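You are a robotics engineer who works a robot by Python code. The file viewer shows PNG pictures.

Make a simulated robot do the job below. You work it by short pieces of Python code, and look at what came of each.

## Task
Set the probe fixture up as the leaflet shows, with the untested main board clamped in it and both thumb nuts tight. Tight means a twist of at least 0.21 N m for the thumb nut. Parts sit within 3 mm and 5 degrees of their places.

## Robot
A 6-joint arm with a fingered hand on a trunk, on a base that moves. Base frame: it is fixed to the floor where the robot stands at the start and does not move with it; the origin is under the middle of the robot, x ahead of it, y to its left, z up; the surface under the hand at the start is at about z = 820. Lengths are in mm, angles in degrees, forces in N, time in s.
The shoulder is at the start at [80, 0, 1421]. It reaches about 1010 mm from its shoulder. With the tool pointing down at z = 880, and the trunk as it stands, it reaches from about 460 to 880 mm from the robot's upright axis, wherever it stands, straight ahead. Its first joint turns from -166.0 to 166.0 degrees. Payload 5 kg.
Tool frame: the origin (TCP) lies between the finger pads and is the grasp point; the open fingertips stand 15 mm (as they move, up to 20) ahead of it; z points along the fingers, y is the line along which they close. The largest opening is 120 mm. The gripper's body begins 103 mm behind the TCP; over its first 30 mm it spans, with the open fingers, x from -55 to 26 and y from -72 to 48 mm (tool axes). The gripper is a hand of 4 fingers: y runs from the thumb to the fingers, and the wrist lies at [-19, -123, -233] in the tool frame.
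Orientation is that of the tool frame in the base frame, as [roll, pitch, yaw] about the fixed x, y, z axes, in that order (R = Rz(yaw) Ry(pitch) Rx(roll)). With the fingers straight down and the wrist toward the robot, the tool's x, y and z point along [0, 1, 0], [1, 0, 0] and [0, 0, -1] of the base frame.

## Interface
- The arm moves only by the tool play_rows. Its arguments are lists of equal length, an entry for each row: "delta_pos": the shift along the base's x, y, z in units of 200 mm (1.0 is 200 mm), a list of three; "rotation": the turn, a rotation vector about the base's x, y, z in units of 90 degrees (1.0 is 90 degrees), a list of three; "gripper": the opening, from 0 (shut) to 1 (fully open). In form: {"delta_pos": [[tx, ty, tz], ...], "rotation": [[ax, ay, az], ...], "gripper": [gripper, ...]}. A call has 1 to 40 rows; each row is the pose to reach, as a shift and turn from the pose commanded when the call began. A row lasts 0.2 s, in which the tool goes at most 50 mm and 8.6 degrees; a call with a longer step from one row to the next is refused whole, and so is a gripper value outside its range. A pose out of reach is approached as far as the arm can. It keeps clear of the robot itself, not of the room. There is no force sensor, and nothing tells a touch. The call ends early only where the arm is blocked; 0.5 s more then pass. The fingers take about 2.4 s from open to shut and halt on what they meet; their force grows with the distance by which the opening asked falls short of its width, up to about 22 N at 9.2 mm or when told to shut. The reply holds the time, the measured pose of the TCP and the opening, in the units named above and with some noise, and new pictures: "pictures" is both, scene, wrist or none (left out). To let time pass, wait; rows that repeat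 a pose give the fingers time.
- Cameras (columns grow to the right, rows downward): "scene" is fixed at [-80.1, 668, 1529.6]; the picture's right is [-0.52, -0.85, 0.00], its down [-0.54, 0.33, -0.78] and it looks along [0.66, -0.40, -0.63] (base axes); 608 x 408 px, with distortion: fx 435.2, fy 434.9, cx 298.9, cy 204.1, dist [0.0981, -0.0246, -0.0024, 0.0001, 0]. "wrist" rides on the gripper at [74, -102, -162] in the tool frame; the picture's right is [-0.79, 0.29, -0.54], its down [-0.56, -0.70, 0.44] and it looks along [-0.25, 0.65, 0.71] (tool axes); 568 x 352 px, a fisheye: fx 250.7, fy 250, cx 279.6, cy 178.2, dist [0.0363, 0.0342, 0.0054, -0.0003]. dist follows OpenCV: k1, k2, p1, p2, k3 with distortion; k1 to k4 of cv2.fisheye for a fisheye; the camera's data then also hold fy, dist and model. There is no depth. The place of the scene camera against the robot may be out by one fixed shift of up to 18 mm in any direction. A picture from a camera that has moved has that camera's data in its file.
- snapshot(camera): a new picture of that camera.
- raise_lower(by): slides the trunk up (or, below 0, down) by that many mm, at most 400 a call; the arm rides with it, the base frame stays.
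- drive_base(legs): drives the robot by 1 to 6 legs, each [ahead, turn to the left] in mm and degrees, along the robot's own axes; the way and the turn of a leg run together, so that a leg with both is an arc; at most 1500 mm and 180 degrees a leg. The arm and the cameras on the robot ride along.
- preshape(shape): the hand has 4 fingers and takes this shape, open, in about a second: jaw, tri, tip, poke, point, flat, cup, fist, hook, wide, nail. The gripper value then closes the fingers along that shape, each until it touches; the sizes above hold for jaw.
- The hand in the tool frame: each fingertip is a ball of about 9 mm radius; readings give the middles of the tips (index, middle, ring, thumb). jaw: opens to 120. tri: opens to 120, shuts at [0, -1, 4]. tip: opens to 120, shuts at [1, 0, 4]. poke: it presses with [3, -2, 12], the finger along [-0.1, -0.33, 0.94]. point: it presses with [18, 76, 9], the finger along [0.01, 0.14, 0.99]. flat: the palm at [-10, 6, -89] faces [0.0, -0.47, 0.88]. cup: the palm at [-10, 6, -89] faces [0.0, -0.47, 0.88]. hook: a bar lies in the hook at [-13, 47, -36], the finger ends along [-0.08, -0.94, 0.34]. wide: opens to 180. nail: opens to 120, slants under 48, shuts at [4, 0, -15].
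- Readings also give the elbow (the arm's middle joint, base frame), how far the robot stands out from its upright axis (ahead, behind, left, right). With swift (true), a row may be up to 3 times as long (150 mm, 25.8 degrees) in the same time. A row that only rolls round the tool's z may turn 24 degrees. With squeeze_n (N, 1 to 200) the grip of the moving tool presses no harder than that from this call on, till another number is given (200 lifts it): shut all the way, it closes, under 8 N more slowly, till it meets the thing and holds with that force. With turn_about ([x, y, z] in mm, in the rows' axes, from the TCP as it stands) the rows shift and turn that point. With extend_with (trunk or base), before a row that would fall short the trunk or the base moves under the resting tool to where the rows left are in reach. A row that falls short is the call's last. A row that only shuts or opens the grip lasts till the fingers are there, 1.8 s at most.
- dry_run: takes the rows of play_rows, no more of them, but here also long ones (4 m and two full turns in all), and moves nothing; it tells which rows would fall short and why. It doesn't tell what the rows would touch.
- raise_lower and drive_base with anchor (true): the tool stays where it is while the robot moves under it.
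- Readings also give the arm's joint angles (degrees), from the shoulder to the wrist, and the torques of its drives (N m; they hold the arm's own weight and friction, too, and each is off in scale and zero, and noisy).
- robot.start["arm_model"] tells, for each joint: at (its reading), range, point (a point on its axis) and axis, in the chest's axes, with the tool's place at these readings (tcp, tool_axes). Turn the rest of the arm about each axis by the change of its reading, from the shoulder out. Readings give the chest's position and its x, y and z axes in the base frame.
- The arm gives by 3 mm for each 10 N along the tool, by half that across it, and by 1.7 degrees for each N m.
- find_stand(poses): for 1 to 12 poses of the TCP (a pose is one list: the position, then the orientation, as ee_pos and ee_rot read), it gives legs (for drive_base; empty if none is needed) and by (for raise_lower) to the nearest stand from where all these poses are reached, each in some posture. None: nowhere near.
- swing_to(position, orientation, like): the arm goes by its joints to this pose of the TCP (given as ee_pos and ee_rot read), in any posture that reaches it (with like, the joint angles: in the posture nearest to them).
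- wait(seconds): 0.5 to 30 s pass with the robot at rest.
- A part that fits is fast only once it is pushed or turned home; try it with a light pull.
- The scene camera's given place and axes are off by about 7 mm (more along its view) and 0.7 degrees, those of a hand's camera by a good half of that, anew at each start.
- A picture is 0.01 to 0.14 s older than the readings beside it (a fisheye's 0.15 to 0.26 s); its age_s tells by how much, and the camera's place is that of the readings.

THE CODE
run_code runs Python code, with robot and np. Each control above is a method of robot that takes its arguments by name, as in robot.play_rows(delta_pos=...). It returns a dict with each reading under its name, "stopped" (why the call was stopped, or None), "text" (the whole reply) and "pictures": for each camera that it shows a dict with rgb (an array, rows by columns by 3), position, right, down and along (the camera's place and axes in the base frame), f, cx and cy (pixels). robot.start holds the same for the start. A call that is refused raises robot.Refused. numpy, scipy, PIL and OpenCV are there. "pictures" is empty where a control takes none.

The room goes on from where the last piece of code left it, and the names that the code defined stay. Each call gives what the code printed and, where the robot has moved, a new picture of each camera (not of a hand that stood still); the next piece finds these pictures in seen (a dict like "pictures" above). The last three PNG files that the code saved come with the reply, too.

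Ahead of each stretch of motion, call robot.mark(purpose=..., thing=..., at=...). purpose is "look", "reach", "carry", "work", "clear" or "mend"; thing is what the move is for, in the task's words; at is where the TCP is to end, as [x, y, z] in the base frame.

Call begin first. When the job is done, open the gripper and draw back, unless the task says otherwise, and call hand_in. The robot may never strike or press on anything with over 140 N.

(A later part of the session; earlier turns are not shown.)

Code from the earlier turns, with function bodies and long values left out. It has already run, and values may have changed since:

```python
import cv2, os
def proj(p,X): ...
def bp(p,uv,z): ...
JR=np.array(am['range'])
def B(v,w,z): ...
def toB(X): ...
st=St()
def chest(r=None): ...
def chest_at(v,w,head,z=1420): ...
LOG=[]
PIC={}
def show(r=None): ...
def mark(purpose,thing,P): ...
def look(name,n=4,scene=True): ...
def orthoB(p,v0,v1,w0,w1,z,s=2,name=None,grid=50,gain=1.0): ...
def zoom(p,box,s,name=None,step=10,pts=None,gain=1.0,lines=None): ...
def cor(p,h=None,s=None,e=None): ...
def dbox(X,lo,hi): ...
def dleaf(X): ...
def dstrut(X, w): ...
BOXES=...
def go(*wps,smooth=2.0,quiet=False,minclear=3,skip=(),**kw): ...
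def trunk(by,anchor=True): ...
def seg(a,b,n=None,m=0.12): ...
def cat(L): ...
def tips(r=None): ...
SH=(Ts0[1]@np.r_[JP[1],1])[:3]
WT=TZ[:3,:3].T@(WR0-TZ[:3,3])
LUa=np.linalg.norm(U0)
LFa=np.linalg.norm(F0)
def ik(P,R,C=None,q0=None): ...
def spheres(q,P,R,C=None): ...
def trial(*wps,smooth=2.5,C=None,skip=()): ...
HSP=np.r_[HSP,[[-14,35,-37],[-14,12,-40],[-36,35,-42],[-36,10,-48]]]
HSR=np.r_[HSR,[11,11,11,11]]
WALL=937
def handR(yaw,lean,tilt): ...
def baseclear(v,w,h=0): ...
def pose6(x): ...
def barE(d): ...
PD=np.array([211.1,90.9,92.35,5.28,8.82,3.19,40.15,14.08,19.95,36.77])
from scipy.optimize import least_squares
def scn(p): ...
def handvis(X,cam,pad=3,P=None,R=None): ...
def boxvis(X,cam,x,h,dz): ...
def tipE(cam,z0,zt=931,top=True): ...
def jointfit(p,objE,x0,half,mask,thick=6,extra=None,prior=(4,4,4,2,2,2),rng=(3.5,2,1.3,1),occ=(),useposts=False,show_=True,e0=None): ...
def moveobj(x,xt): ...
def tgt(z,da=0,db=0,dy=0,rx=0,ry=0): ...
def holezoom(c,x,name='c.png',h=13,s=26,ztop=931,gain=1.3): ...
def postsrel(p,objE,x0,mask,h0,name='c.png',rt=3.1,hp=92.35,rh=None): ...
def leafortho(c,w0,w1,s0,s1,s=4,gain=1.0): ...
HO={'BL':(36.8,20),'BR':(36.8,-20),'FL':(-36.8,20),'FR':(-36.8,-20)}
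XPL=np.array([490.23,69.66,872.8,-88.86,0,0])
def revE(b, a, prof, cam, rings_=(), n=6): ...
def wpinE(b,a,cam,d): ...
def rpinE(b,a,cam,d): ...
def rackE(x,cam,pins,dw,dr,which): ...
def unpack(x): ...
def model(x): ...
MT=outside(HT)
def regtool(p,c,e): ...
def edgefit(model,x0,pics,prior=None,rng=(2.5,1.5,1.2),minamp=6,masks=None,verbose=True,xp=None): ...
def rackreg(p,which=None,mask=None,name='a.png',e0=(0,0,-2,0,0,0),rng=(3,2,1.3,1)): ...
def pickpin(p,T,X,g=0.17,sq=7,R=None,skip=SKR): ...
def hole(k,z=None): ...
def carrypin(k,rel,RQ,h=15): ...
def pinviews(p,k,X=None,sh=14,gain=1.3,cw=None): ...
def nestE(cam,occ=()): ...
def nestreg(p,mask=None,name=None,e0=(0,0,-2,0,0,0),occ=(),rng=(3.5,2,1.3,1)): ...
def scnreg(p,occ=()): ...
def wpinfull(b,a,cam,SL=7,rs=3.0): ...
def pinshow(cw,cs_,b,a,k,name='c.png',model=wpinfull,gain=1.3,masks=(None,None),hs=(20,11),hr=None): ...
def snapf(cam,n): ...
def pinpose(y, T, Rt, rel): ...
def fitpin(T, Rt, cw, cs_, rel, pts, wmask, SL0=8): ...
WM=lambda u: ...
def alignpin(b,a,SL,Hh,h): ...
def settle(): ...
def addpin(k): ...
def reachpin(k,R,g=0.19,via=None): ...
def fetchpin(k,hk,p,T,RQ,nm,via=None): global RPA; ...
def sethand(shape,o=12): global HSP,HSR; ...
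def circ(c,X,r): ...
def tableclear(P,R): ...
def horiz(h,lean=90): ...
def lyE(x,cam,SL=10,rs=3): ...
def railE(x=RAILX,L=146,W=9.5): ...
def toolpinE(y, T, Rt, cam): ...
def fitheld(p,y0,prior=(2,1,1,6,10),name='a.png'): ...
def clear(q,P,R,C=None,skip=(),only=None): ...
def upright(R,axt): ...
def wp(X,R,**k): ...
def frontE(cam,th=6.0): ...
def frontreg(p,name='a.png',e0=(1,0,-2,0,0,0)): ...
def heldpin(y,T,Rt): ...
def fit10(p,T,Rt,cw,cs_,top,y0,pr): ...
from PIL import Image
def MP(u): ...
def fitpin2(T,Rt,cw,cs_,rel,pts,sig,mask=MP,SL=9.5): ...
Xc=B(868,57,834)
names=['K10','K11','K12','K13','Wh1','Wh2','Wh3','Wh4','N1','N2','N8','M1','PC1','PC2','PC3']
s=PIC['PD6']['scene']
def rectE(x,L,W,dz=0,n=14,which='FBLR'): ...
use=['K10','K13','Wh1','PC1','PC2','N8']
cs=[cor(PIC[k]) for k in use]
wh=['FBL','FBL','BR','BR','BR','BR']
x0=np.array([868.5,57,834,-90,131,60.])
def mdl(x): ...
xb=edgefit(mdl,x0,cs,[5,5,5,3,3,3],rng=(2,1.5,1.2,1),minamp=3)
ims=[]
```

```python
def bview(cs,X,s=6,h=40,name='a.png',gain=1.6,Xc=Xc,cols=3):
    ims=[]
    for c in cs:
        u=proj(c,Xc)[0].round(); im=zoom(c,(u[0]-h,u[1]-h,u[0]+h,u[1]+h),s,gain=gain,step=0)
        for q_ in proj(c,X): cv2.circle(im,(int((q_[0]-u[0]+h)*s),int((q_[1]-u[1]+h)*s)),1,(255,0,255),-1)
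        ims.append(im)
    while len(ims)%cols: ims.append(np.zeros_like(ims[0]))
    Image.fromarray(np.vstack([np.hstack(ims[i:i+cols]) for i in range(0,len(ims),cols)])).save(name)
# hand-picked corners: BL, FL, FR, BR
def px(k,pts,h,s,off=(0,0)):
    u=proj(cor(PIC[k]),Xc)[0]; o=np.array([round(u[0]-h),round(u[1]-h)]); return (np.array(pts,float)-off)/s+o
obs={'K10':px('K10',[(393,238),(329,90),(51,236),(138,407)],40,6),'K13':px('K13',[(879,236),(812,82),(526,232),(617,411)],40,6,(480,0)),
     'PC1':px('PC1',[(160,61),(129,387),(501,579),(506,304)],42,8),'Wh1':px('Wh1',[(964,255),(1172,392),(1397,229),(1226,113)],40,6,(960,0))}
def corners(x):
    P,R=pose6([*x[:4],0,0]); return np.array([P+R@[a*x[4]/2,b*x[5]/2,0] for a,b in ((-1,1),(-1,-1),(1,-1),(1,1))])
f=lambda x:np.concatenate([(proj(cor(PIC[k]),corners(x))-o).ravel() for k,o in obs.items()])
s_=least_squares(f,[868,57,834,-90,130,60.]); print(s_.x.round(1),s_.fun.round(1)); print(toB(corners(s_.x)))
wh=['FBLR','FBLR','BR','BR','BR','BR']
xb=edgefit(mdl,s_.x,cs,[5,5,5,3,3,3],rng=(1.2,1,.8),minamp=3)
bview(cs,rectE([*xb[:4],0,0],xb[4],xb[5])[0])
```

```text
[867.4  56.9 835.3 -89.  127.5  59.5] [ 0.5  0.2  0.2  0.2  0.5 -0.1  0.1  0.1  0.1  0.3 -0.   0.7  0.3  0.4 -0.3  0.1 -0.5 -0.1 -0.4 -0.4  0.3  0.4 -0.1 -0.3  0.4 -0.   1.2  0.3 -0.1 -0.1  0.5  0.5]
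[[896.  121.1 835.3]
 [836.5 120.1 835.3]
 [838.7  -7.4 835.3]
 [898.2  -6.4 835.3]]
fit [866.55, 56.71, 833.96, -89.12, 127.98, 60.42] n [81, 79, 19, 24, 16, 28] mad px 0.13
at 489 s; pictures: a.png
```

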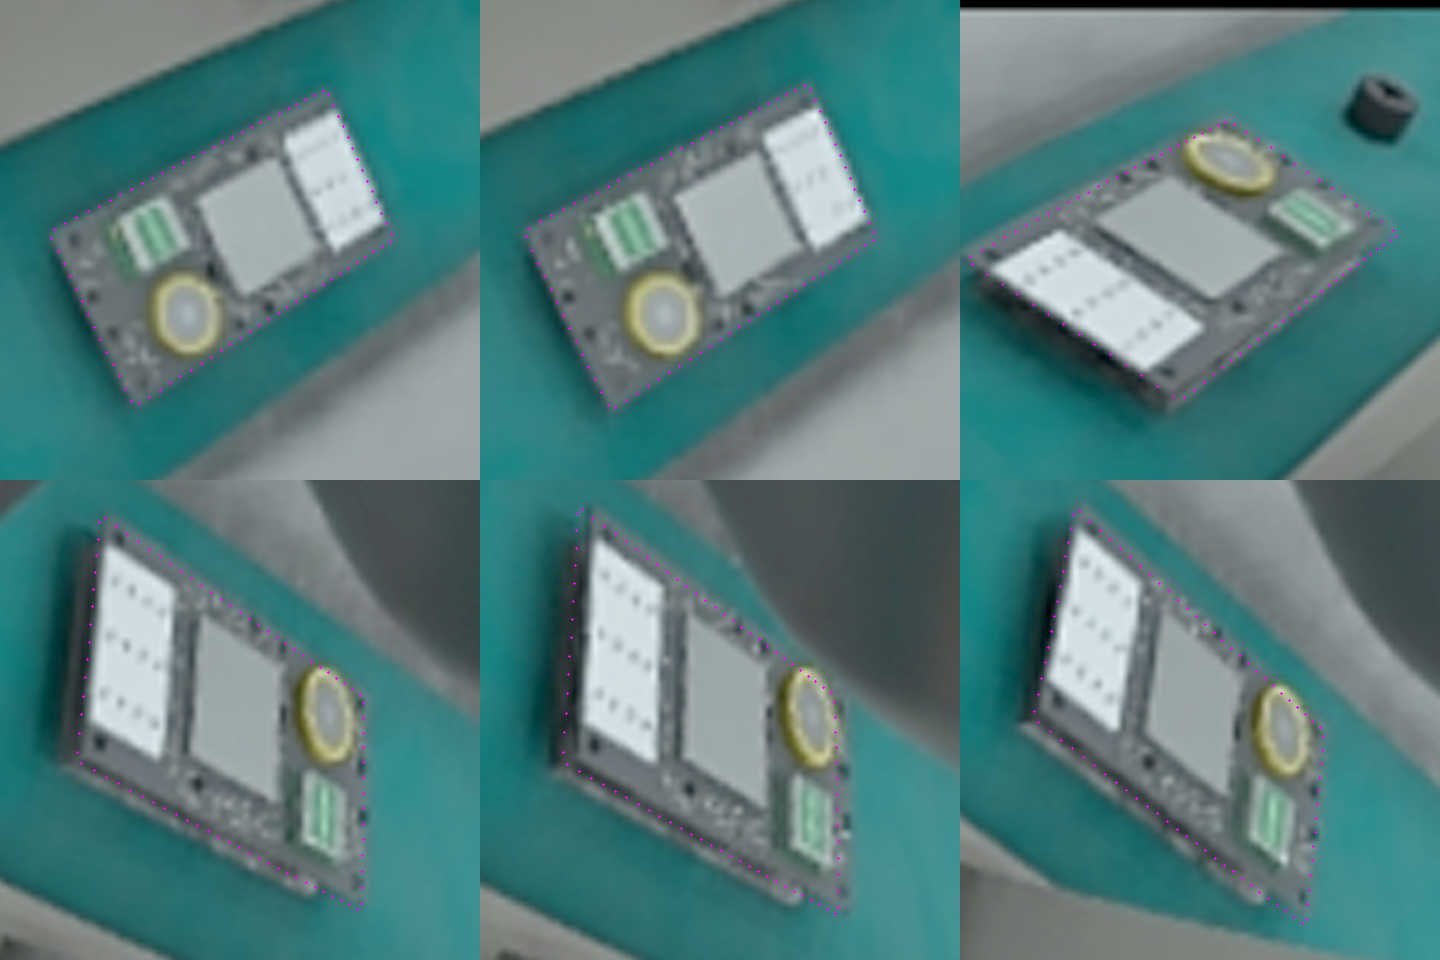

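```python
c=cor(PIC['PC1'])
for nm,u in (('standFL',(363+97/8,264+400/8)),('standFR',(363+436/8,264+570/8)),('standBL',(363+130/8,264+100/8))):
    print(nm,toB(bp(c,np.array([u]),819.5)))
Image.fromarray(PIC['K10']['rgb']).resize((1136,704),Image.LANCZOS).save('w.png')
best=[]
for k,p_ in PIC.items():
    if not isinstance(p_,dict) or p_['rgb'].shape[1]!=568: continue
    try: c=cor(p_)
    except Exception: continue
    for nm,(w_,s_) in dict(s7=(90,150),top=(-130,50),s11=(20,50)).items():
        X=B(615,w_,819)+B(152,0,265)/305.5*s_; u=proj(c,X)[0]; d=np.linalg.norm(X-c['position']); fr=(c['position']-X)@B(-265,0,152)/305.5/d
        if 30<u[0]<540 and 25<u[1]<330 and fr>0.4 and (MT(u[None])[0]): best.append((nm,round(d/np.sqrt(fr)),k))
for nm in ('s7','top','s11'): print(nm,sorted(b for b in best if b[0]==nm)[:8])
```

```text
standFL [840.3 107.3 819.5]
standFR [843.3  -8.5 819.5]
standBL [898.4 107.8 819.5]
s7 [('s7', 177, 'Wh4'), ('s7', 235, 'Wh7'), ('s7', 236, 'Wh11'), ('s7', 236, 'Wh6'), ('s7', 239, 'B4'), ('s7', 251, 'B7'), ('s7', 303, 'G8'), ('s7', 305, 'G7')]
top [('top', 208, 'K2'), ('top', 213, 'R3'), ('top', 214, 'R2'), ('top', 235, 'K1'), ('top', 239, 'Y4'), ('top', 243, 'R1'), ('top', 252, 'R4'), ('top', 254, 'Y3')]
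s11 [('s11', 228, 'Y4'), ('s11', 245, 'Y3'), ('s11', 303, 'Y6'), ('s11', 304, 'Y8'), ('s11', 309, 'Y7'), ('s11', 310, 'G8'), ('s11', 313, 'Y5'), ('s11', 317, 'G7')]
at 489 s; pictures: w.png
```

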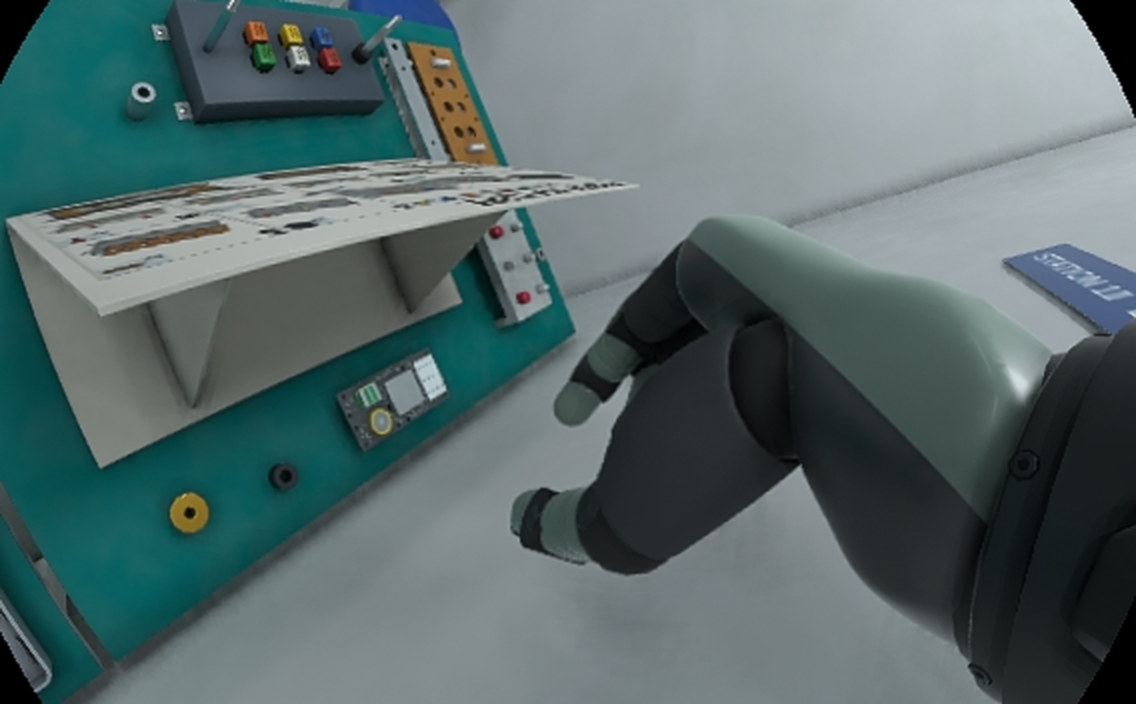

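```python
ims=[leafortho(cor(PIC[k]),-215,207,0,200,s=3) for k in ('Wh4','Y4')]
Image.fromarray(np.vstack(ims)).save('a.png')
ims=[leafortho(cor(PIC[k]),-215,-30,0,110,s=4) for k in ('K2','R3','PC6','Y3')]
Image.fromarray(np.vstack([np.hstack(ims[:2]),np.hstack(ims[2:])])).save('b.png')
```

```text
at 489 s; pictures: a.png, b.png
```

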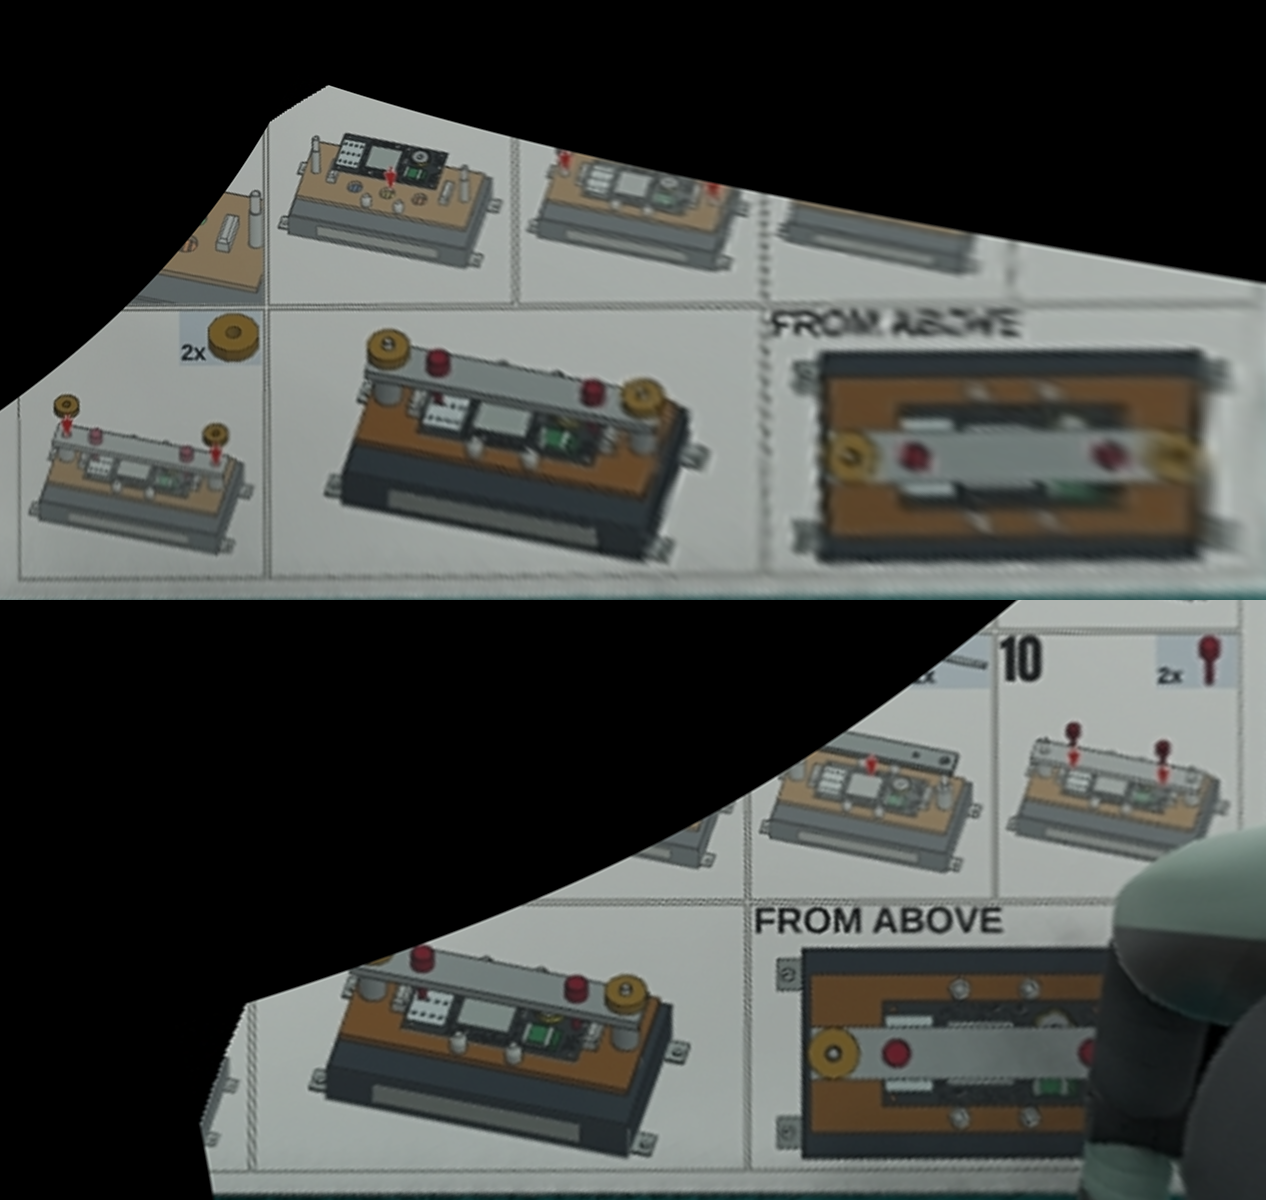

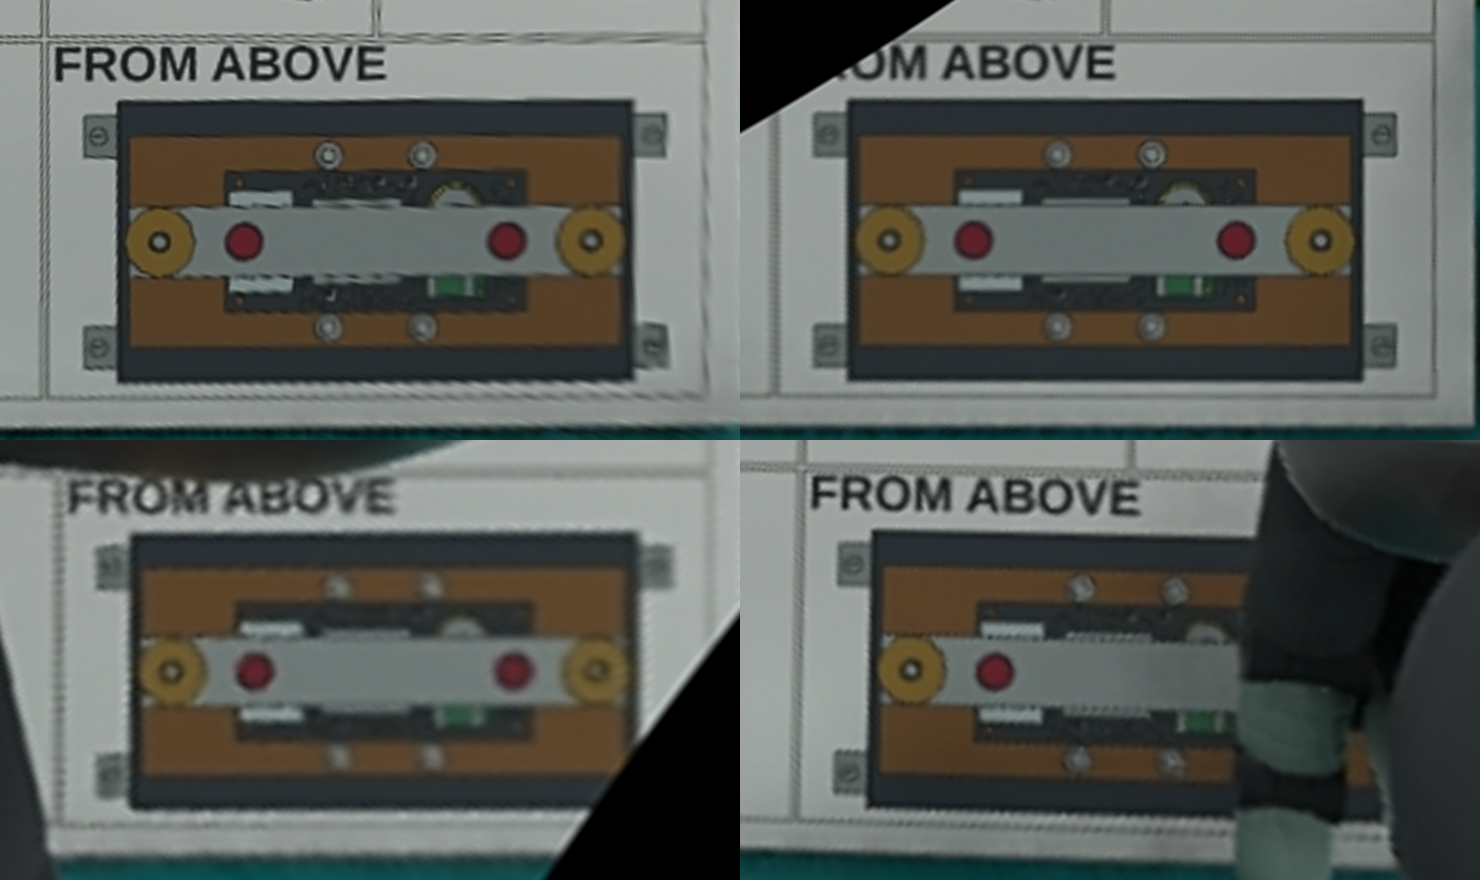

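```python
print(toB(chest()[:3,3]),WT,SH,LUa,LFa,JR)
XBD=np.array([867.0,56.9,835.0,-89.1,0,0]); BL_,BW_=128.6,60.0
L=[(r['gripper_width'],r['shape'],np.array(r['fingertips'])) for r in LOG if r.get('shape')=='tip']
seen_=set()
for w_,s_,f_ in sorted(L,key=lambda t:t[0]):
    if round(w_/4) in seen_: continue
    seen_.add(round(w_/4)); print(w_,f_.tolist())
```

```text
[  -3.    70.2 1369.7] [ -19.5 -122.9 -233. ] [79.8 -0.1  0.1] 408.95874637902784 342.0684398291175 [[-164.  164.]
 [ -66.  124.]
 [   0.    0.]
 [   2.  147.]
 [-164.  164.]
 [-115.  115.]
 [-172.  172.]]
0.0 [[3.3, 6.5, 5.2], [-11.2, -3.7, -58.5], [-33.2, -8.1, -69.5], [-0.5, -7.4, 2.9]]
4.8 [[1.9, 13.9, 5.2], [-10.7, -4.0, -64.3], [-33.6, -6.6, -73.3], [-0.2, -12.1, 4.0]]
6.7 [[3.0, 14.1, 6.0], [-10.6, -4.0, -62.2], [-33.5, -7.7, -71.1], [-1.5, -15.8, 3.2]]
10.1 [[2.0, 11.7, 5.6], [-11.6, -2.7, -68.8], [-32.7, -4.8, -78.2], [0.8, -18.0, 3.5]]
14.1 [[2.4, 14.5, 4.4], [-11.0, -5.1, -54.7], [-32.7, -9.4, -66.5], [-0.4, -16.0, 3.5]]
18.1 [[0.9, 18.2, 5.1], [-11.3, -1.5, -68.6], [-33.7, -5.1, -78.7], [0.6, -16.6, 3.7]]
22.8 [[1.0, 19.5, 5.5], [-11.0, -5.1, -54.7], [-32.3, -8.3, -65.5], [0.0, -22.6, 3.6]]
26.2 [[0.6, 23.0, 4.9], [-11.3, -4.2, -55.6], [-33.0, -8.3, -66.5], [-0.5, -24.2, 3.2]]
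30.2 [[1.2, 25.4, 5.0], [-10.7, -4.3, -56.2], [-32.6, -7.6, -65.4], [-0.4, -26.1, 2.4]]
34.7 [[0.5, 27.4, 5.4], [-12.3, -4.8, -56.5], [-32.6, -7.9, -66.1], [-0.2, -28.0, 3.0]]
91.5 [[-0.3, 52.0, 6.6], [-11.5, -4.9, -56.4], [-33.2, -7.9, -66.2], [-0.2, -51.6, 4.1]]
at 489 s; pictures: none, as the robot has not moved
```

```python
for k in ('PC1','K10','Wh1','PD1'):
    c=cor(PIC[k]); ws=(60,260) if k in('PC1','Wh1') else ((-150,200) if k=='K10' else (260,410))
    x=edgefit(lambda x:[seg(B(x[0]+x[1]*(ws[0]-100)/100,ws[0],819),B(x[0]+x[1]*(ws[1]-100)/100,ws[1],819),40)],[936,-1.5],[c],[10,2],rng=(4,2,1.2),masks=[MT],minamp=3)
print(WALL)
sethand('tip',74)
PB=np.array([0.3,0,4.6])
def bpt(s,x=XBD,dz=-0.8):
    P,R=pose6(x); return P+R@np.array([-s,0,dz])
BOXES['standB']=([841,-2,819],[894,115,833])
sk=('table','plate','tray','standB')
# hand-only clearances (no arm): use a far-left stand
for s in (30,40,48,55):
    best=[]
    for yaw in (-8,-5,-2,1,4,7):
        for lean in range(32,54,2):
            for tilt in (-4,-2,0,2):
                R=handR(yaw,lean,tilt); P=bpt(s)-R@PB
                X=toB(np.r_[[P+R@WT],P+HSP@R.T]); r=np.r_[46,HSR]
                D=dict(leaf=dleaf(X)-r,sL=dstrut(X,122)-r,wall=WALL-0.02*X[:,1]-X[:,0]-r+6,rack=dbox(X,*BOXES['rack'])-r,p4=dbox(X,*BOXES['pin4'])-r,p5=dbox(X,*BOXES['pin5'])-r,foot=(dbox(X,[615,-215,819],[810,208,825])-r))
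                m={k:(round(float(v.min()),1),int(v.argmin())) for k,v in D.items()}
                best.append((min(v[0] for v in m.values()),yaw,lean,tilt,m))
    best.sort(key=lambda t:-t[0])
    print('s',s); [print('  ',b) for b in best[:2]]
    print('  ',[b for b in best if b[1]==1 and b[3]==0][0])
```

```text
fit [927.23, -1.5] n [11] mad px 0.1
fit [940.34, -0.68] n [34] mad px 0.26
fit [941.0, -3.25] n [40] mad px 0.12
fit [948.19, -5.17] n [39] mad px 0.21
937
s 30
   (4.2, -5, 46, 2, {'leaf': (10.1, 0), 'sL': (14.5, 3), 'wall': (5.0, 6), 'rack': (22.3, 22), 'p4': (20.6, 22), 'p5': (35.0, 21), 'foot': (4.2, 1)})
   (4.2, -5, 48, 2, {'leaf': (17.2, 0), 'sL': (14.1, 3), 'wall': (4.9, 6), 'rack': (15.6, 22), 'p4': (16.9, 22), 'p5': (31.8, 21), 'foot': (4.2, 1)})
   (-4.6, 1, 48, 0, {'leaf': (-4.6, 0), 'sL': (13.7, 5), 'wall': (9.6, 6), 'rack': (13.0, 22), 'p4': (-0.0, 22), 'p5': (54.1, 21), 'foot': (3.2, 1)})
s 40
   (4.2, -8, 40, 2, {'leaf': (4.7, 0), 'sL': (13.3, 3), 'wall': (4.2, 6), 'rack': (41.8, 22), 'p4': (42.6, 22), 'p5': (41.7, 21), 'foot': (4.3, 1)})
   (4.1, -8, 42, 2, {'leaf': (12.3, 0), 'sL': (13.2, 3), 'wall': (4.1, 6), 'rack': (35.4, 22), 'p4': (38.9, 22), 'p5': (36.8, 21), 'foot': (4.3, 1)})
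   (2.1, 1, 48, 0, {'leaf': (5.1, 0), 'sL': (10.0, 3), 'wall': (9.6, 6), 'rack': (13.0, 22), 'p4': (2.1, 22), 'p5': (54.0, 21), 'foot': (3.1, 1)})
s 48
   (4.2, -8, 40, 2, {'leaf': (11.7, 0), 'sL': (13.2, 3), 'wall': (4.2, 6), 'rack': (41.8, 22), 'p4': (45.2, 22), 'p5': (42.1, 21), 'foot': (4.2, 1)})
   (4.1, -8, 38, 2, {'leaf': (4.1, 0), 'sL': (13.2, 3), 'wall': (4.4, 6), 'rack': (48.1, 22), 'p4': (48.8, 22), 'p5': (46.9, 21), 'foot': (4.3, 1)})
   (3.0, 1, 46, 0, {'leaf': (6.5, 0), 'sL': (8.8, 3), 'wall': (9.6, 6), 'rack': (19.6, 22), 'p4': (10.5, 22), 'p5': (56.0, 21), 'foot': (3.0, 1)})
s 55
   (4.2, -8, 38, 2, {'leaf': (10.4, 0), 'sL': (12.7, 1), 'wall': (4.4, 6), 'rack': (48.1, 22), 'p4': (51.2, 22), 'p5': (47.7, 21), 'foot': (4.2, 1)})
   (4.2, -8, 40, 2, {'leaf': (18.0, 0), 'sL': (12.7, 1), 'wall': (4.2, 6), 'rack': (41.8, 22), 'p4': (48.1, 22), 'p5': (43.3, 21), 'foot': (4.2, 1)})
   (3.0, 1, 50, 0, {'leaf': (26.2, 0), 'sL': (8.5, 3), 'wall': (9.5, 6), 'rack': (6.3, 22), 'p4': (8.9, 22), 'p5': (49.0, 17), 'foot': (3.0, 1)})
at 489 s; pictures: none, as the robot has not moved
```

```python
WALL=941
Q0=np.array([50,40,0,50,30,-60,0.])
def score(P,R,C,skip):
    q,e=ik(P,R,C,Q0)
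    if e>0: return -e-1,q,None
    m=min(q[1]+11,115-abs(q[5]),(q[3]-12),172-abs(q[6]),164-abs(q[4]),abs(q[5])-8)
    X,r=spheres(q,P,R,C); cl=clear(q,P,R,C,skip)
    # arm-only clearance
    global HSP,HSR
    h1,h2=HSP,HSR; HSP,HSR=HSP[:2]*0+WT,HSR[:2]*0
    ca=clear(q,P,R,C,()); HSP,HSR=h1,h2
    k=min(ca,key=lambda k:ca[k][0]); return min(m,ca[k][0]),q,(k,ca[k])
RB_=handR(-4,46,-2); Ppick=bpt(48)-RB_@PB
XN=np.array([XPL[0],XPL[1],874.4,XPL[3],0,0])
Rn=handR(-4,25,-2); Pn=bpt(48,XN,9)-Rn@PB
for (v,w_,h) in [(-3,70,53.3),(20,101,53.3),(40,128,53.3),(60,155,53.3),(80,181,53.3),(40,100,35),(60,120,35)]:
    print((v,w_,h),'base',baseclear(v,w_).min())
    for z in (1100,1150,1200,1250,1300,1350,1400):
        C=chest_at(v,w_,h,z); a=score(Ppick,RB_,C,sk); b=score(Pn,Rn,C,sk)
        print('   z',z,'pick',round(a[0],1),np.round(a[1]),a[2],'| nest',round(b[0],1),np.round(b[1]),b[2])
```

```text
(-3, 70, 53.3) base 39.0
   z 1100 pick 5.1 [ 43.  62.   0.  45. -47. -74.  -3.] ('leaf', (5.1, 15)) | nest -15.0 [  40.   31.    0.  141.  -40. -129.  -30.] None
   z 1150 pick 6.2 [ 43.  60.   0.  41. -49. -69.   2.] ('leaf', (6.2, 16)) | nest -7.8 [  40.   23.    0.  141.  -36. -122.  -23.] None
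   z 1200 pick 6.8 [ 43.  60.   0.  33. -51. -64.   9.] ('leaf', (6.8, 16)) | nest 1.2 [  40.   15.    0.  139.  -33. -114.  -17.] ('table', (100.9, 6))
   z 1250 pick -3.2 [ 43.  66.   0.  13. -58. -56.  23.] None | nest 9.5 [  40.    8.    0.  136.  -31. -105.  -11.] ('table', (139.4, 7))
   z 1300 pick -20.6 [ 43.  62.   0.  13. -60. -54.  27.] None | nest 13.4 [ 40.   2.   0. 132. -30. -97.  -6.] ('postL', (162.7, 16))
   z 1350 pick -40.7 [ 43.  59.   0.  13. -63. -52.  30.] None | nest 9.2 [ 40.  -2.   0. 126. -30. -89.  -1.] ('postL', (167.4, 17))
   z 1400 pick -63.5 [ 43.  56.   0.  13. -65. -51.  34.] None | nest 6.2 [ 40.  -5.   0. 120. -30. -81.   3.] ('postL', (167.8, 18))
(20, 101, 53.3) base 2.0
   z 1100 pick -14.3 [ 45.  56.   0.  58. -45. -77.  -9.] ('nest', (-14.3, 5)) | nest -17.6 [  45.   30.    0.  146.  -37. -132.  -33.] None
   z 1150 pick 7.0 [ 45.  54.   0.  55. -46. -73.  -5.] ('leaf', (7.0, 15)) | nest -9.5 [  45.   21.    0.  145.  -33. -123.  -26.] None
   z 1200 pick 7.7 [ 45.  52.   0.  49. -47. -68.   0.] ('leaf', (7.7, 16)) | nest 0.6 [  45.   12.    0.  143.  -30. -114.  -20.] ('table', (94.4, 6))
   z 1250 pick 8.2 [ 45.  52.   0.  41. -50. -63.   7.] ('leaf', (8.2, 16)) | nest 9.9 [  45.    5.    0.  140.  -28. -105.  -14.] ('table', (136.6, 7))
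   z 1300 pick 9.1 [ 45.  55.   0.  27. -56. -56.  18.] ('leaf', (9.1, 16)) | nest 9.8 [ 45.  -1.   0. 136. -27. -96.  -9.] ('postL', (163.1, 16))
   z 1350 pick -15.6 [ 45.  58.   0.  13. -63. -50.  30.] None | nest 5.3 [ 45.  -6.   0. 130. -27. -87.  -5.] ('postL', (167.7, 17))
   z 1400 pick -39.1 [ 45.  55.   0.  13. -66. -48.  34.] None | nest 2.2 [ 45.  -9.   0. 124. -27. -79.  -1.] ('postL', (167.8, 18))
(40, 128, 53.3) base -30.0
   z 1100 pick -29.0 [ 47.  52.   0.  66. -43. -79. -14.] ('bar', (-29.0, 5)) | nest -22.9 [  50.   29.    0.  150.  -34. -134.  -36.] None
   z 1150 pick 0.2 [ 47.  49.   0.  63. -44. -75. -10.] ('nest', (0.2, 5)) | nest -13.1 [  50.   19.    0.  149.  -30. -125.  -28.] None
   z 1200 pick 8.8 [ 47.  47.   0.  59. -45. -70.  -5.] ('leaf', (8.8, 16)) | nest -1.1 [  50.   10.    0.  147.  -26. -115.  -22.] None
   z 1250 pick 9.2 [ 47.  46.   0.  53. -47. -65.   1.] ('leaf', (9.2, 16)) | nest 10.4 [  50.    2.    0.  144.  -25. -105.  -17.] ('table', (134.7, 7))
   z 1300 pick 9.8 [ 47.  47.   0.  43. -51. -59.   9.] ('leaf', (9.8, 16)) | nest 6.7 [ 50.  -4.   0. 139. -24. -95. -13.] ('postL', (163.6, 16))
   z 1350 pick 10.8 [ 47.  51.   0.  27. -58. -52.  21.] ('leaf', (10.8, 16)) | nest 2.1 [ 50.  -9.   0. 134. -24. -85.  -8.] ('postL', (167.8, 18))
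   z 1400 pick -18.8 [ 47.  54.   0.  13. -67. -46.  34.] None | nest -1.1 [ 50. -12.   0. 127. -25. -77.  -5.] ('postL', (167.8, 18))
(60, 155, 53.3) base -62.0
   z 1100 pick -49.9 [ 49.  49.   0.  73. -41. -80. -18.] ('bar', (-49.9, 5)) | nest -28.8 [  56.   29.    0.  153.  -30. -137.  -38.] None
   z 1150 pick -16.0 [ 49.  46.   0.  71. -42. -76. -14.] ('bar', (-16.0, 5)) | nest -17.8 [  56.   18.    0.  153.  -25. -126.  -31.] None
   z 1200 pick 10.1 [ 49.  43.   0.  67. -43. -71.  -9.] ('leaf', (10.1, 16)) | nest -4.3 [  56.    8.    0.  150.  -22. -115.  -25.] None
   z 1250 pick 10.4 [ 49.  42.   0.  61. -45. -66.  -4.] ('leaf', (10.4, 16)) | nest 10.4 [  56.   -1.    0.  147.  -21. -104.  -20.] ('table', (132.8, 6))
   z 1300 pick 10.9 [ 49.  41.   0.  53. -48. -60.   3.] ('leaf', (10.9, 16)) | nest 3.9 [ 56.  -7.   0. 142. -20. -93. -16.] ('postL', (164.2, 16))
   z 1350 pick 11.6 [ 49.  43.   0.  42. -53. -54.  11.] ('leaf', (11.6, 16)) | nest -0.9 [ 56. -12.   0. 136. -20. -83. -13.] ('postL', (167.8, 18))
   z 1400 pick 7.2 [ 49.  50.   0.  19. -64. -46.  29.] ('leaf', (11.8, 17)) | nest -4.1 [ 56. -15.   0. 130. -21. -74.  -9.] ('postL', (167.8, 18))
(80, 181, 53.3) base -91.0
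   z 1100 pick -66.7 [ 51.  46.   0.  80. -39. -81. -21.] ('bar', (-66.7, 5)) | nest -34.3 [  62.   29.    0.  156.  -25. -139.  -39.] None
   z 1150 pick -34.2 [ 51.  43.   0.  77. -40. -77. -17.] ('bar', (-34.2, 5)) | nest -21.9 [  62.   17.    0.  155.  -20. -128.  -33.] None
   z 1200 pick 4.1 [ 51.  40.   0.  73. -41. -72. -13.] ('bar', (4.1, 5)) | nest -7.1 [  62.    6.    0.  153.  -17. -115.  -28.] None
   z 1250 pick 11.7 [ 51.  38.   0.  68. -43. -67.  -8.] ('leaf', (11.7, 16)) | nest -3.2 [  62.   -3.    0.  149.  -16. -103.  -24.] None
   z 1300 pick 12.1 [ 51.  37.   0.  61. -45. -61.  -2.] ('leaf', (12.1, 16)) | nest 1.3 [ 62. -10.   0. 144. -16. -92. -21.] ('postL', (164.8, 16))
   z 1350 pick 12.4 [ 51.  38.   0.  52. -49. -55.   5.] ('leaf', (12.4, 17)) | nest -3.5 [ 62. -15.   0. 138. -16. -81. -18.] ('postL', (167.8, 18))
   z 1400 pick 12.5 [ 51.  40.   0.  38. -56. -49.  17.] ('leaf', (12.5, 17)) | nest -6.7 [ 62. -18.   0. 132. -17. -72. -15.] ('postL', (167.8, 18))
(40, 100, 35) base -3.0
   z 1100 pick -38.4 [ 24.  51.   0.  70. -45. -83. -12.] ('nest', (-38.4, 5)) | nest -26.0 [  22.   29.    0.  152.  -45. -135.  -37.] None
   z 1150 pick -24.9 [ 24.  48.   0.  67. -46. -78.  -8.] ('nest', (-24.9, 5)) | nest -16.9 [  22.   18.    0.  151.  -39. -127.  -27.] None
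   z 1200 pick 5.0 [ 24.  45.   0.  63. -47. -74.  -3.] ('leaf', (5.0, 15)) | nest -5.2 [  22.    9.    0.  149.  -34. -117.  -19.] None
   z 1250 pick 6.3 [ 24.  44.   0.  57. -49. -69.   2.] ('leaf', (6.3, 16)) | nest 7.5 [  22.    1.    0.  145.  -32. -108.  -12.] ('table', (130.7, 6))
   z 1300 pick 6.8 [ 24.  44.   0.  48. -51. -64.   9.] ('leaf', (6.8, 16)) | nest 5.2 [ 22.  -6.   0. 141. -30. -98.  -6.] ('postL', (162.0, 15))
   z 1350 pick 7.7 [ 24.  46.   0.  35. -56. -57.  19.] ('leaf', (7.7, 16)) | nest 0.5 [ 22. -11.   0. 135. -30. -89.  -1.] ('postL', (167.4, 17))
   z 1400 pick -9.8 [ 24.  53.   0.  13. -67. -50.  37.] None | nest -2.7 [ 22. -14.   0. 129. -31. -81.   4.] ('postL', (167.8, 18))
(60, 120, 35) base -28.0
   z 1100 pick -54.6 [ 26.  47.   0.  77. -44. -84. -16.] ('bar', (-54.6, 5)) | nest -32.6 [  25.   29.    0.  156.  -44. -138.  -41.] None
   z 1150 pick -28.7 [ 26.  44.   0.  74. -44. -80. -12.] ('nest', (-28.7, 5)) | nest -22.4 [  25.   17.    0.  155.  -37. -128.  -30.] None
   z 1200 pick -6.6 [ 26.  42.   0.  70. -45. -76.  -7.] ('nest', (-6.6, 5)) | nest -9.3 [  25.    6.    0.  153.  -32. -118.  -21.] None
   z 1250 pick 7.1 [ 26.  40.   0.  65. -47. -71.  -2.] ('leaf', (7.1, 16)) | nest -2.7 [  25.   -2.    0.  149.  -29. -107.  -14.] None
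   z 1300 pick 7.5 [ 26.  39.   0.  58. -49. -65.   5.] ('leaf', (7.5, 16)) | nest 1.8 [ 25.  -9.   0. 144. -28. -97.  -8.] ('postL', (162.8, 16))
   z 1350 pick 8.1 [ 26.  40.   0.  48. -53. -60.  13.] ('leaf', (8.1, 16)) | nest -3.1 [ 25. -14.   0. 138. -28. -87.  -3.] ('postL', (167.8, 18))
   z 1400 pick 9.2 [ 26.  44.   0.  32. -60. -53.  25.] ('leaf', (9.2, 16)) | nest -6.3 [ 25. -17.   0. 131. -29. -79.   2.] ('postL', (167.8, 18))
at 489 s; pictures: none, as the robot has not moved
```

```python
C2=chest().copy(); C2[2,3]=1205
for s,yaw,lean in [(48,-4,46),(50,-4,47),(52,-4,47),(50,-5,47),(50,-5,48),(50,-3,47)]:
    R=handR(yaw,lean,-2); P=bpt(s)-R@PB; q,e=ik(P,R,C2,Q0); print(s,yaw,lean,np.round(q),{k:v for k,v in clear(q,P,R,C2,sk).items() if v[0]<30})
RB_=handR(-4,47,-2); SG=50; Ppick=bpt(SG)-RB_@PB
V1=B(770,275,935)
sethand('nail',21)
w1=[dict(P=st.P+B(8,15,35),R=handR(18,5,-2),v=25),dict(P=B(560,215,975),R=handR(8,22,-2),v=42),dict(P=B(670,290,955),R=handR(0,38,-2),v=42),dict(P=V1,R=RB_,v=36)]
trial(*w1,smooth=2.5,skip=('table',))
sethand('tip',120)
for z in (1370,1320,1260,1205):
    C=chest().copy(); C[2,3]=z; q,e=ik(V1,RB_,C,Q0); print(z,np.round(q),e,{k:v for k,v in clear(q,V1,RB_,C).items() if v[0]<45})
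```

```text
48 -4 46 [ 43.  60.   0.  32. -52. -63.  10.] {'leaf': (6.8, 16), 'sL': (9.1, 21), 'wall': (6.4, 24), 'rack': (16.7, 40), 'pin4': (13.7, 40)}
50 -4 47 [ 42.  61.   0.  30. -53. -63.  11.] {'leaf': (11.3, 16), 'sL': (9.0, 21), 'wall': (6.3, 24), 'rack': (13.5, 40), 'pin4': (13.6, 40)}
52 -4 47 [ 42.  61.   0.  30. -53. -63.  11.] {'leaf': (13.2, 16), 'sL': (9.1, 21), 'wall': (6.3, 24), 'rack': (13.5, 40), 'pin4': (15.1, 40)}
50 -5 47 [ 42.  63.   0.  26. -54. -63.  13.] {'leaf': (12.9, 16), 'sL': (9.3, 21), 'wall': (5.8, 24), 'rack': (13.5, 40), 'pin4': (16.0, 40)}
50 -5 48 [ 42.  63.   0.  24. -56. -63.  14.] {'leaf': (15.6, 16), 'sL': (9.3, 21), 'wall': (5.8, 24), 'rack': (10.2, 40), 'pin4': (15.0, 40)}
50 -3 47 [ 42.  60.   0.  33. -52. -63.   9.] {'leaf': (9.7, 16), 'sL': (8.7, 21), 'wall': (6.9, 24), 'rack': (13.5, 40), 'pin4': (11.4, 40)}
rows 15 ik err 0 joint margin 12.8 max dq 12.9 q end [ 26.8  49.9   0.   41.1 -56.6 -76.   20.1] 
  near: {}
  q2 min 0.9 q6 min -99.5 q4 min 41.1
1370 [ 27.  50.   0.  41. -57. -76.  20.] 0.0 {}
1320 [ 27.  50.   0.  50. -55. -81.  13.] 0.0 {}
1260 [ 27.  51.   0.  57. -54. -86.   6.] 0.0 {}
1205 [ 27.  54.   0.  61. -54. -90.   0.] 0.0 {}
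at 489 s; pictures: none, as the robot has not moved
```

```python
sethand('nail',21)
mark('reach','main board',Ppick)
go(*w1,smooth=2.5,skip=('table',),quiet=True); show()
trunk(-165,anchor=True)
st.r=robot.preshape(shape='tip'); st.g=1.0; sethand('tip',120); show(); tips(); settle()
p=look('BD1',8)
Image.fromarray(p['rgb']).resize((1136,704),Image.LANCZOS).save('w.png')
Image.fromarray(p['scene']['rgb']).resize((1216,816),Image.LANCZOS).save('s.png')
```

```text
t 492.8 bench [770.4 274.1 936. ] err [ 0.4 -0.9  1. ] [-0.3  0.2 -0. ] w 20.0 q [26.8, 50.8, 0.0, 39.4, -56.9, -75.7, 20.7] stopped None
t 495.8 bench [771.6 275.1 936.3] err [1.6 0.1 1.3] [-0.2  0.1 -0. ] w 20.0 q [26.7, 54.7, 0.0, 59.7, -54.3, -89.4, 0.8] stopped None
[-27.8, 63.5, 1204.7] [-484.0, 356.0]
t 496.7 bench [771.5 274.9 935.8] err [ 1.5 -0.1  0.8] [-0.3  0.2 -0. ] w 111.8 q [26.7, 54.6, 0.0, 59.6, -54.3, -89.4, 0.8] stopped None
tips [-0.6 66.1  4.5] [  1.4 -68.2   2.6] mid [ 0.4 -1.1  3.5] gap 116.3 width 111.8
at 497 s; pictures: scene, wrist, w.png, s.png
```

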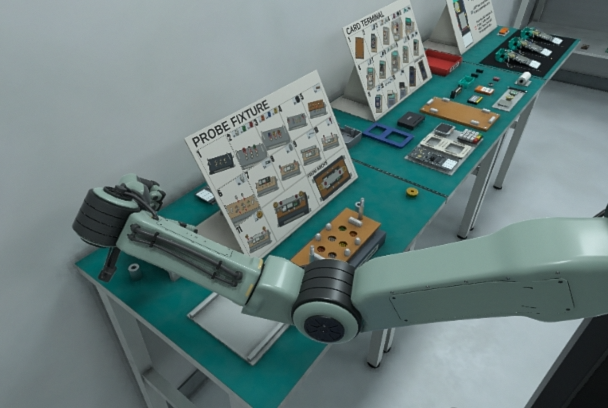

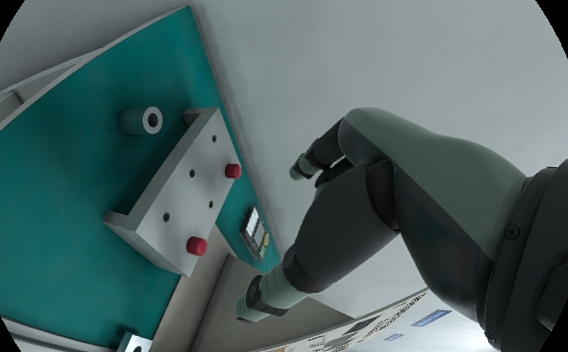

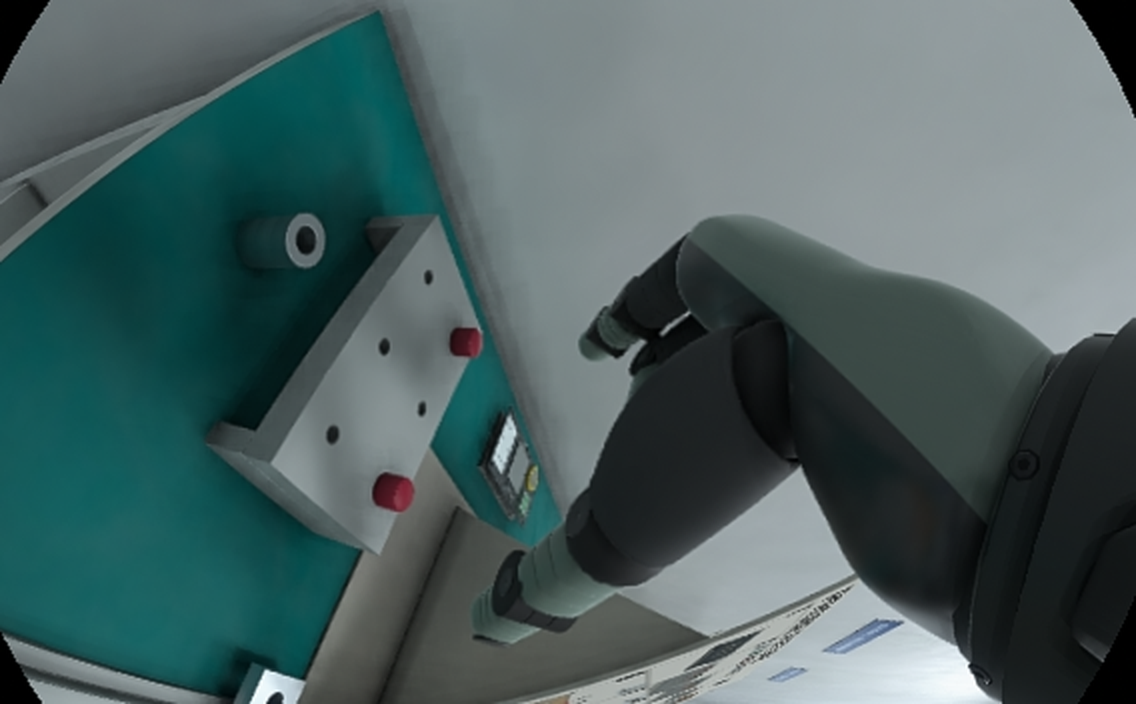

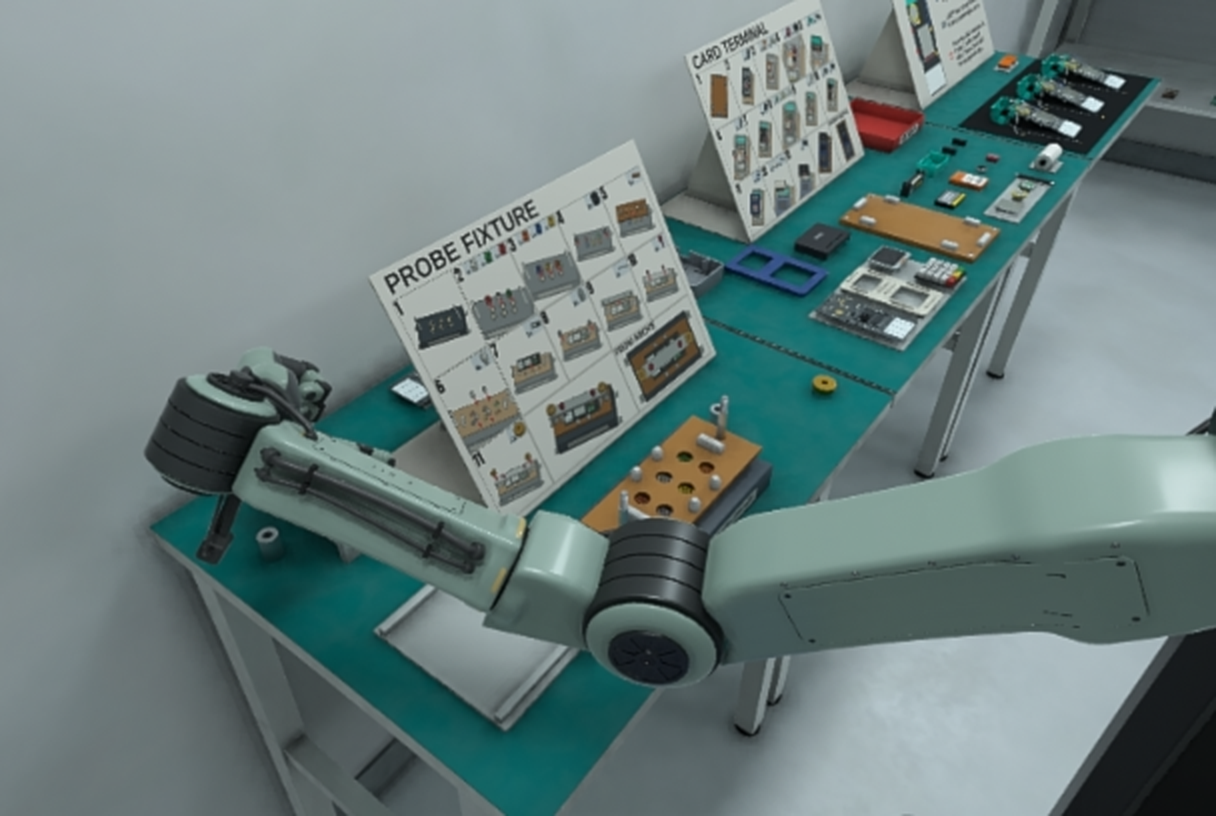

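```python
def MW(u):
    u=np.atleast_2d(u); m=np.zeros((352,568),np.uint8); cv2.fillPoly(m,[np.array([(283,172),(300,148),(345,105),(568,105),(568,352),(470,352),(420,300),(397,238),(330,295),(290,318),(250,328),(230,308),(245,275),(278,255),(292,240),(312,195)])],1)
    return m[np.clip(u[:,1].astype(int),0,351),np.clip(u[:,0].astype(int),0,567)]==0
T,Rt,cw=rackreg(p,mask=MW,name=None)
lines=[proj(cw,seg(B(800,122,822),B(615+152*.8,122,822+262*.8),20)[0]),proj(cw,seg(B(615,207,819),B(767,207,1084),20)[0]),proj(cw,seg(B(808,207,822),B(808,-215,822),20)[0]),proj(cw,seg(B(941-8,400,819),B(941+4,-200,819),30)[0])]
zoom(cw,(170,150,450,352),4.5,'a.png',gain=1.4,lines=lines,pts=proj(cw,corners([*XBD[:4],BL_,BW_])))
sethand('tip',72)
PRE=Ppick+B(0,18,26)
w2=[dict(P=B(852,235,915),g=0.62,v=36),dict(P=PRE+B(-3,30,14),v=26),dict(P=PRE,v=16)]
rows=trial(*w2,smooth=2.2,skip=sk)
```

```text
fit [-0.2, 1.89, -1.45, -0.15, -0.02, -0.06] n [255] mad px 0.09
tcp registered [772.  274.3 934.1] minus cmd [ 2.  -0.7 -0.9]
rows 11 ik err 0 joint margin 24.8 max dq 10.9 q end [ 40.8  62.5   0.   31.1 -52.5 -66.    9.4] 
  near: {'leaf': (27.0, 38, 10), 'sL': (20.1, 19, 10), 'wall': (6.5, 24, 10)}
  q2 min 55.2 q6 min -88.4 q4 min 26.8
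at 497 s; pictures: a.png
```

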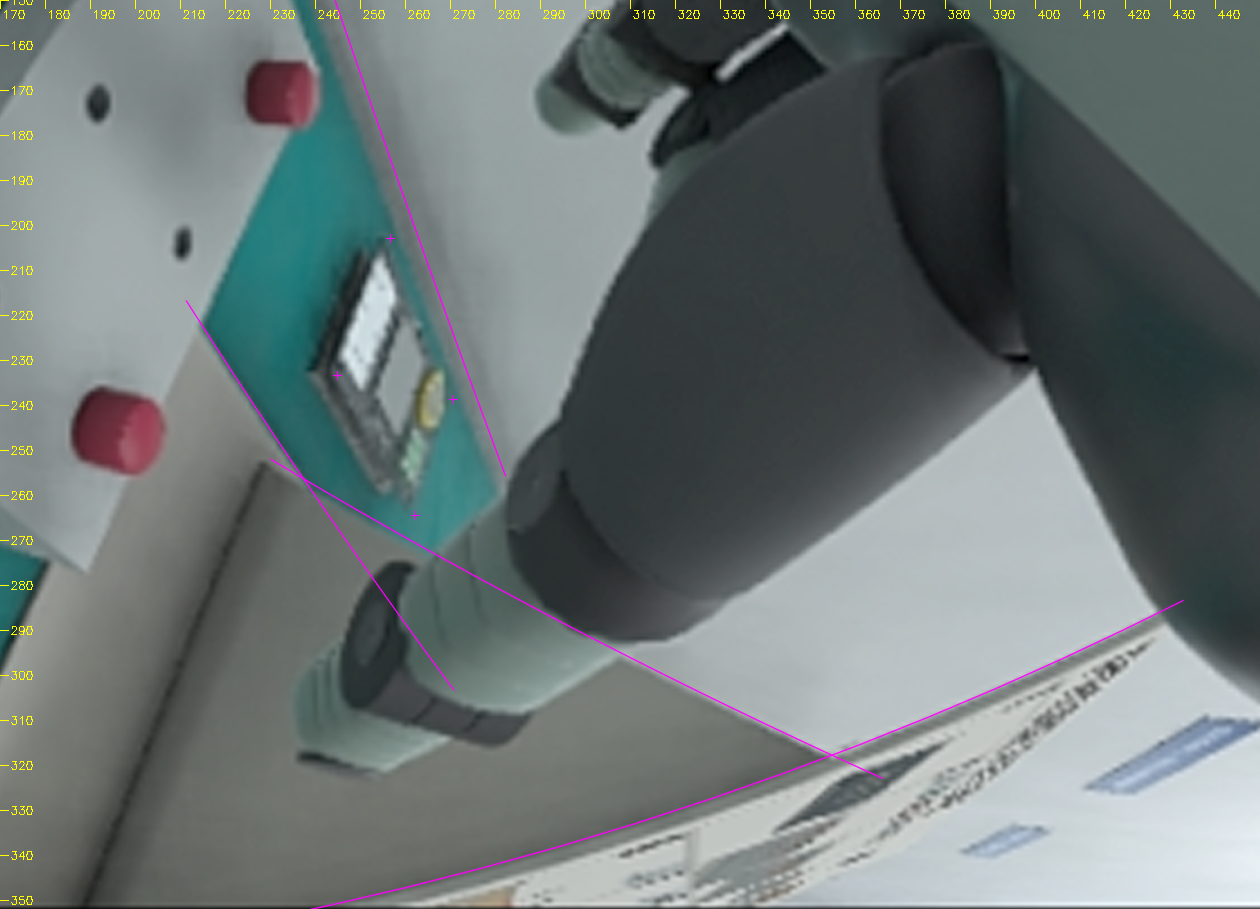

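```python
CW={'BD1':cw}
ims=[]
for k in ('BD1','PC1','PD1','K10','Wh1','M1'):
    c=CW.get(k) or cor(PIC[k]); im=orthoB(c,880,980,-50,430,819,s=2.5,grid=20,gain=1.3); cv2.putText(im,k,(40,40),0,0.8,(255,0,0),2); ims.append(im)
Image.fromarray(np.vstack(ims)).save('a.png')
s=scn(p); orthoB(scn(PIC['PD6']),860,1000,100,460,819,s=3,name='b.png',grid=20,gain=1.2);
```

```text
at 497 s; pictures: a.png, b.png
```

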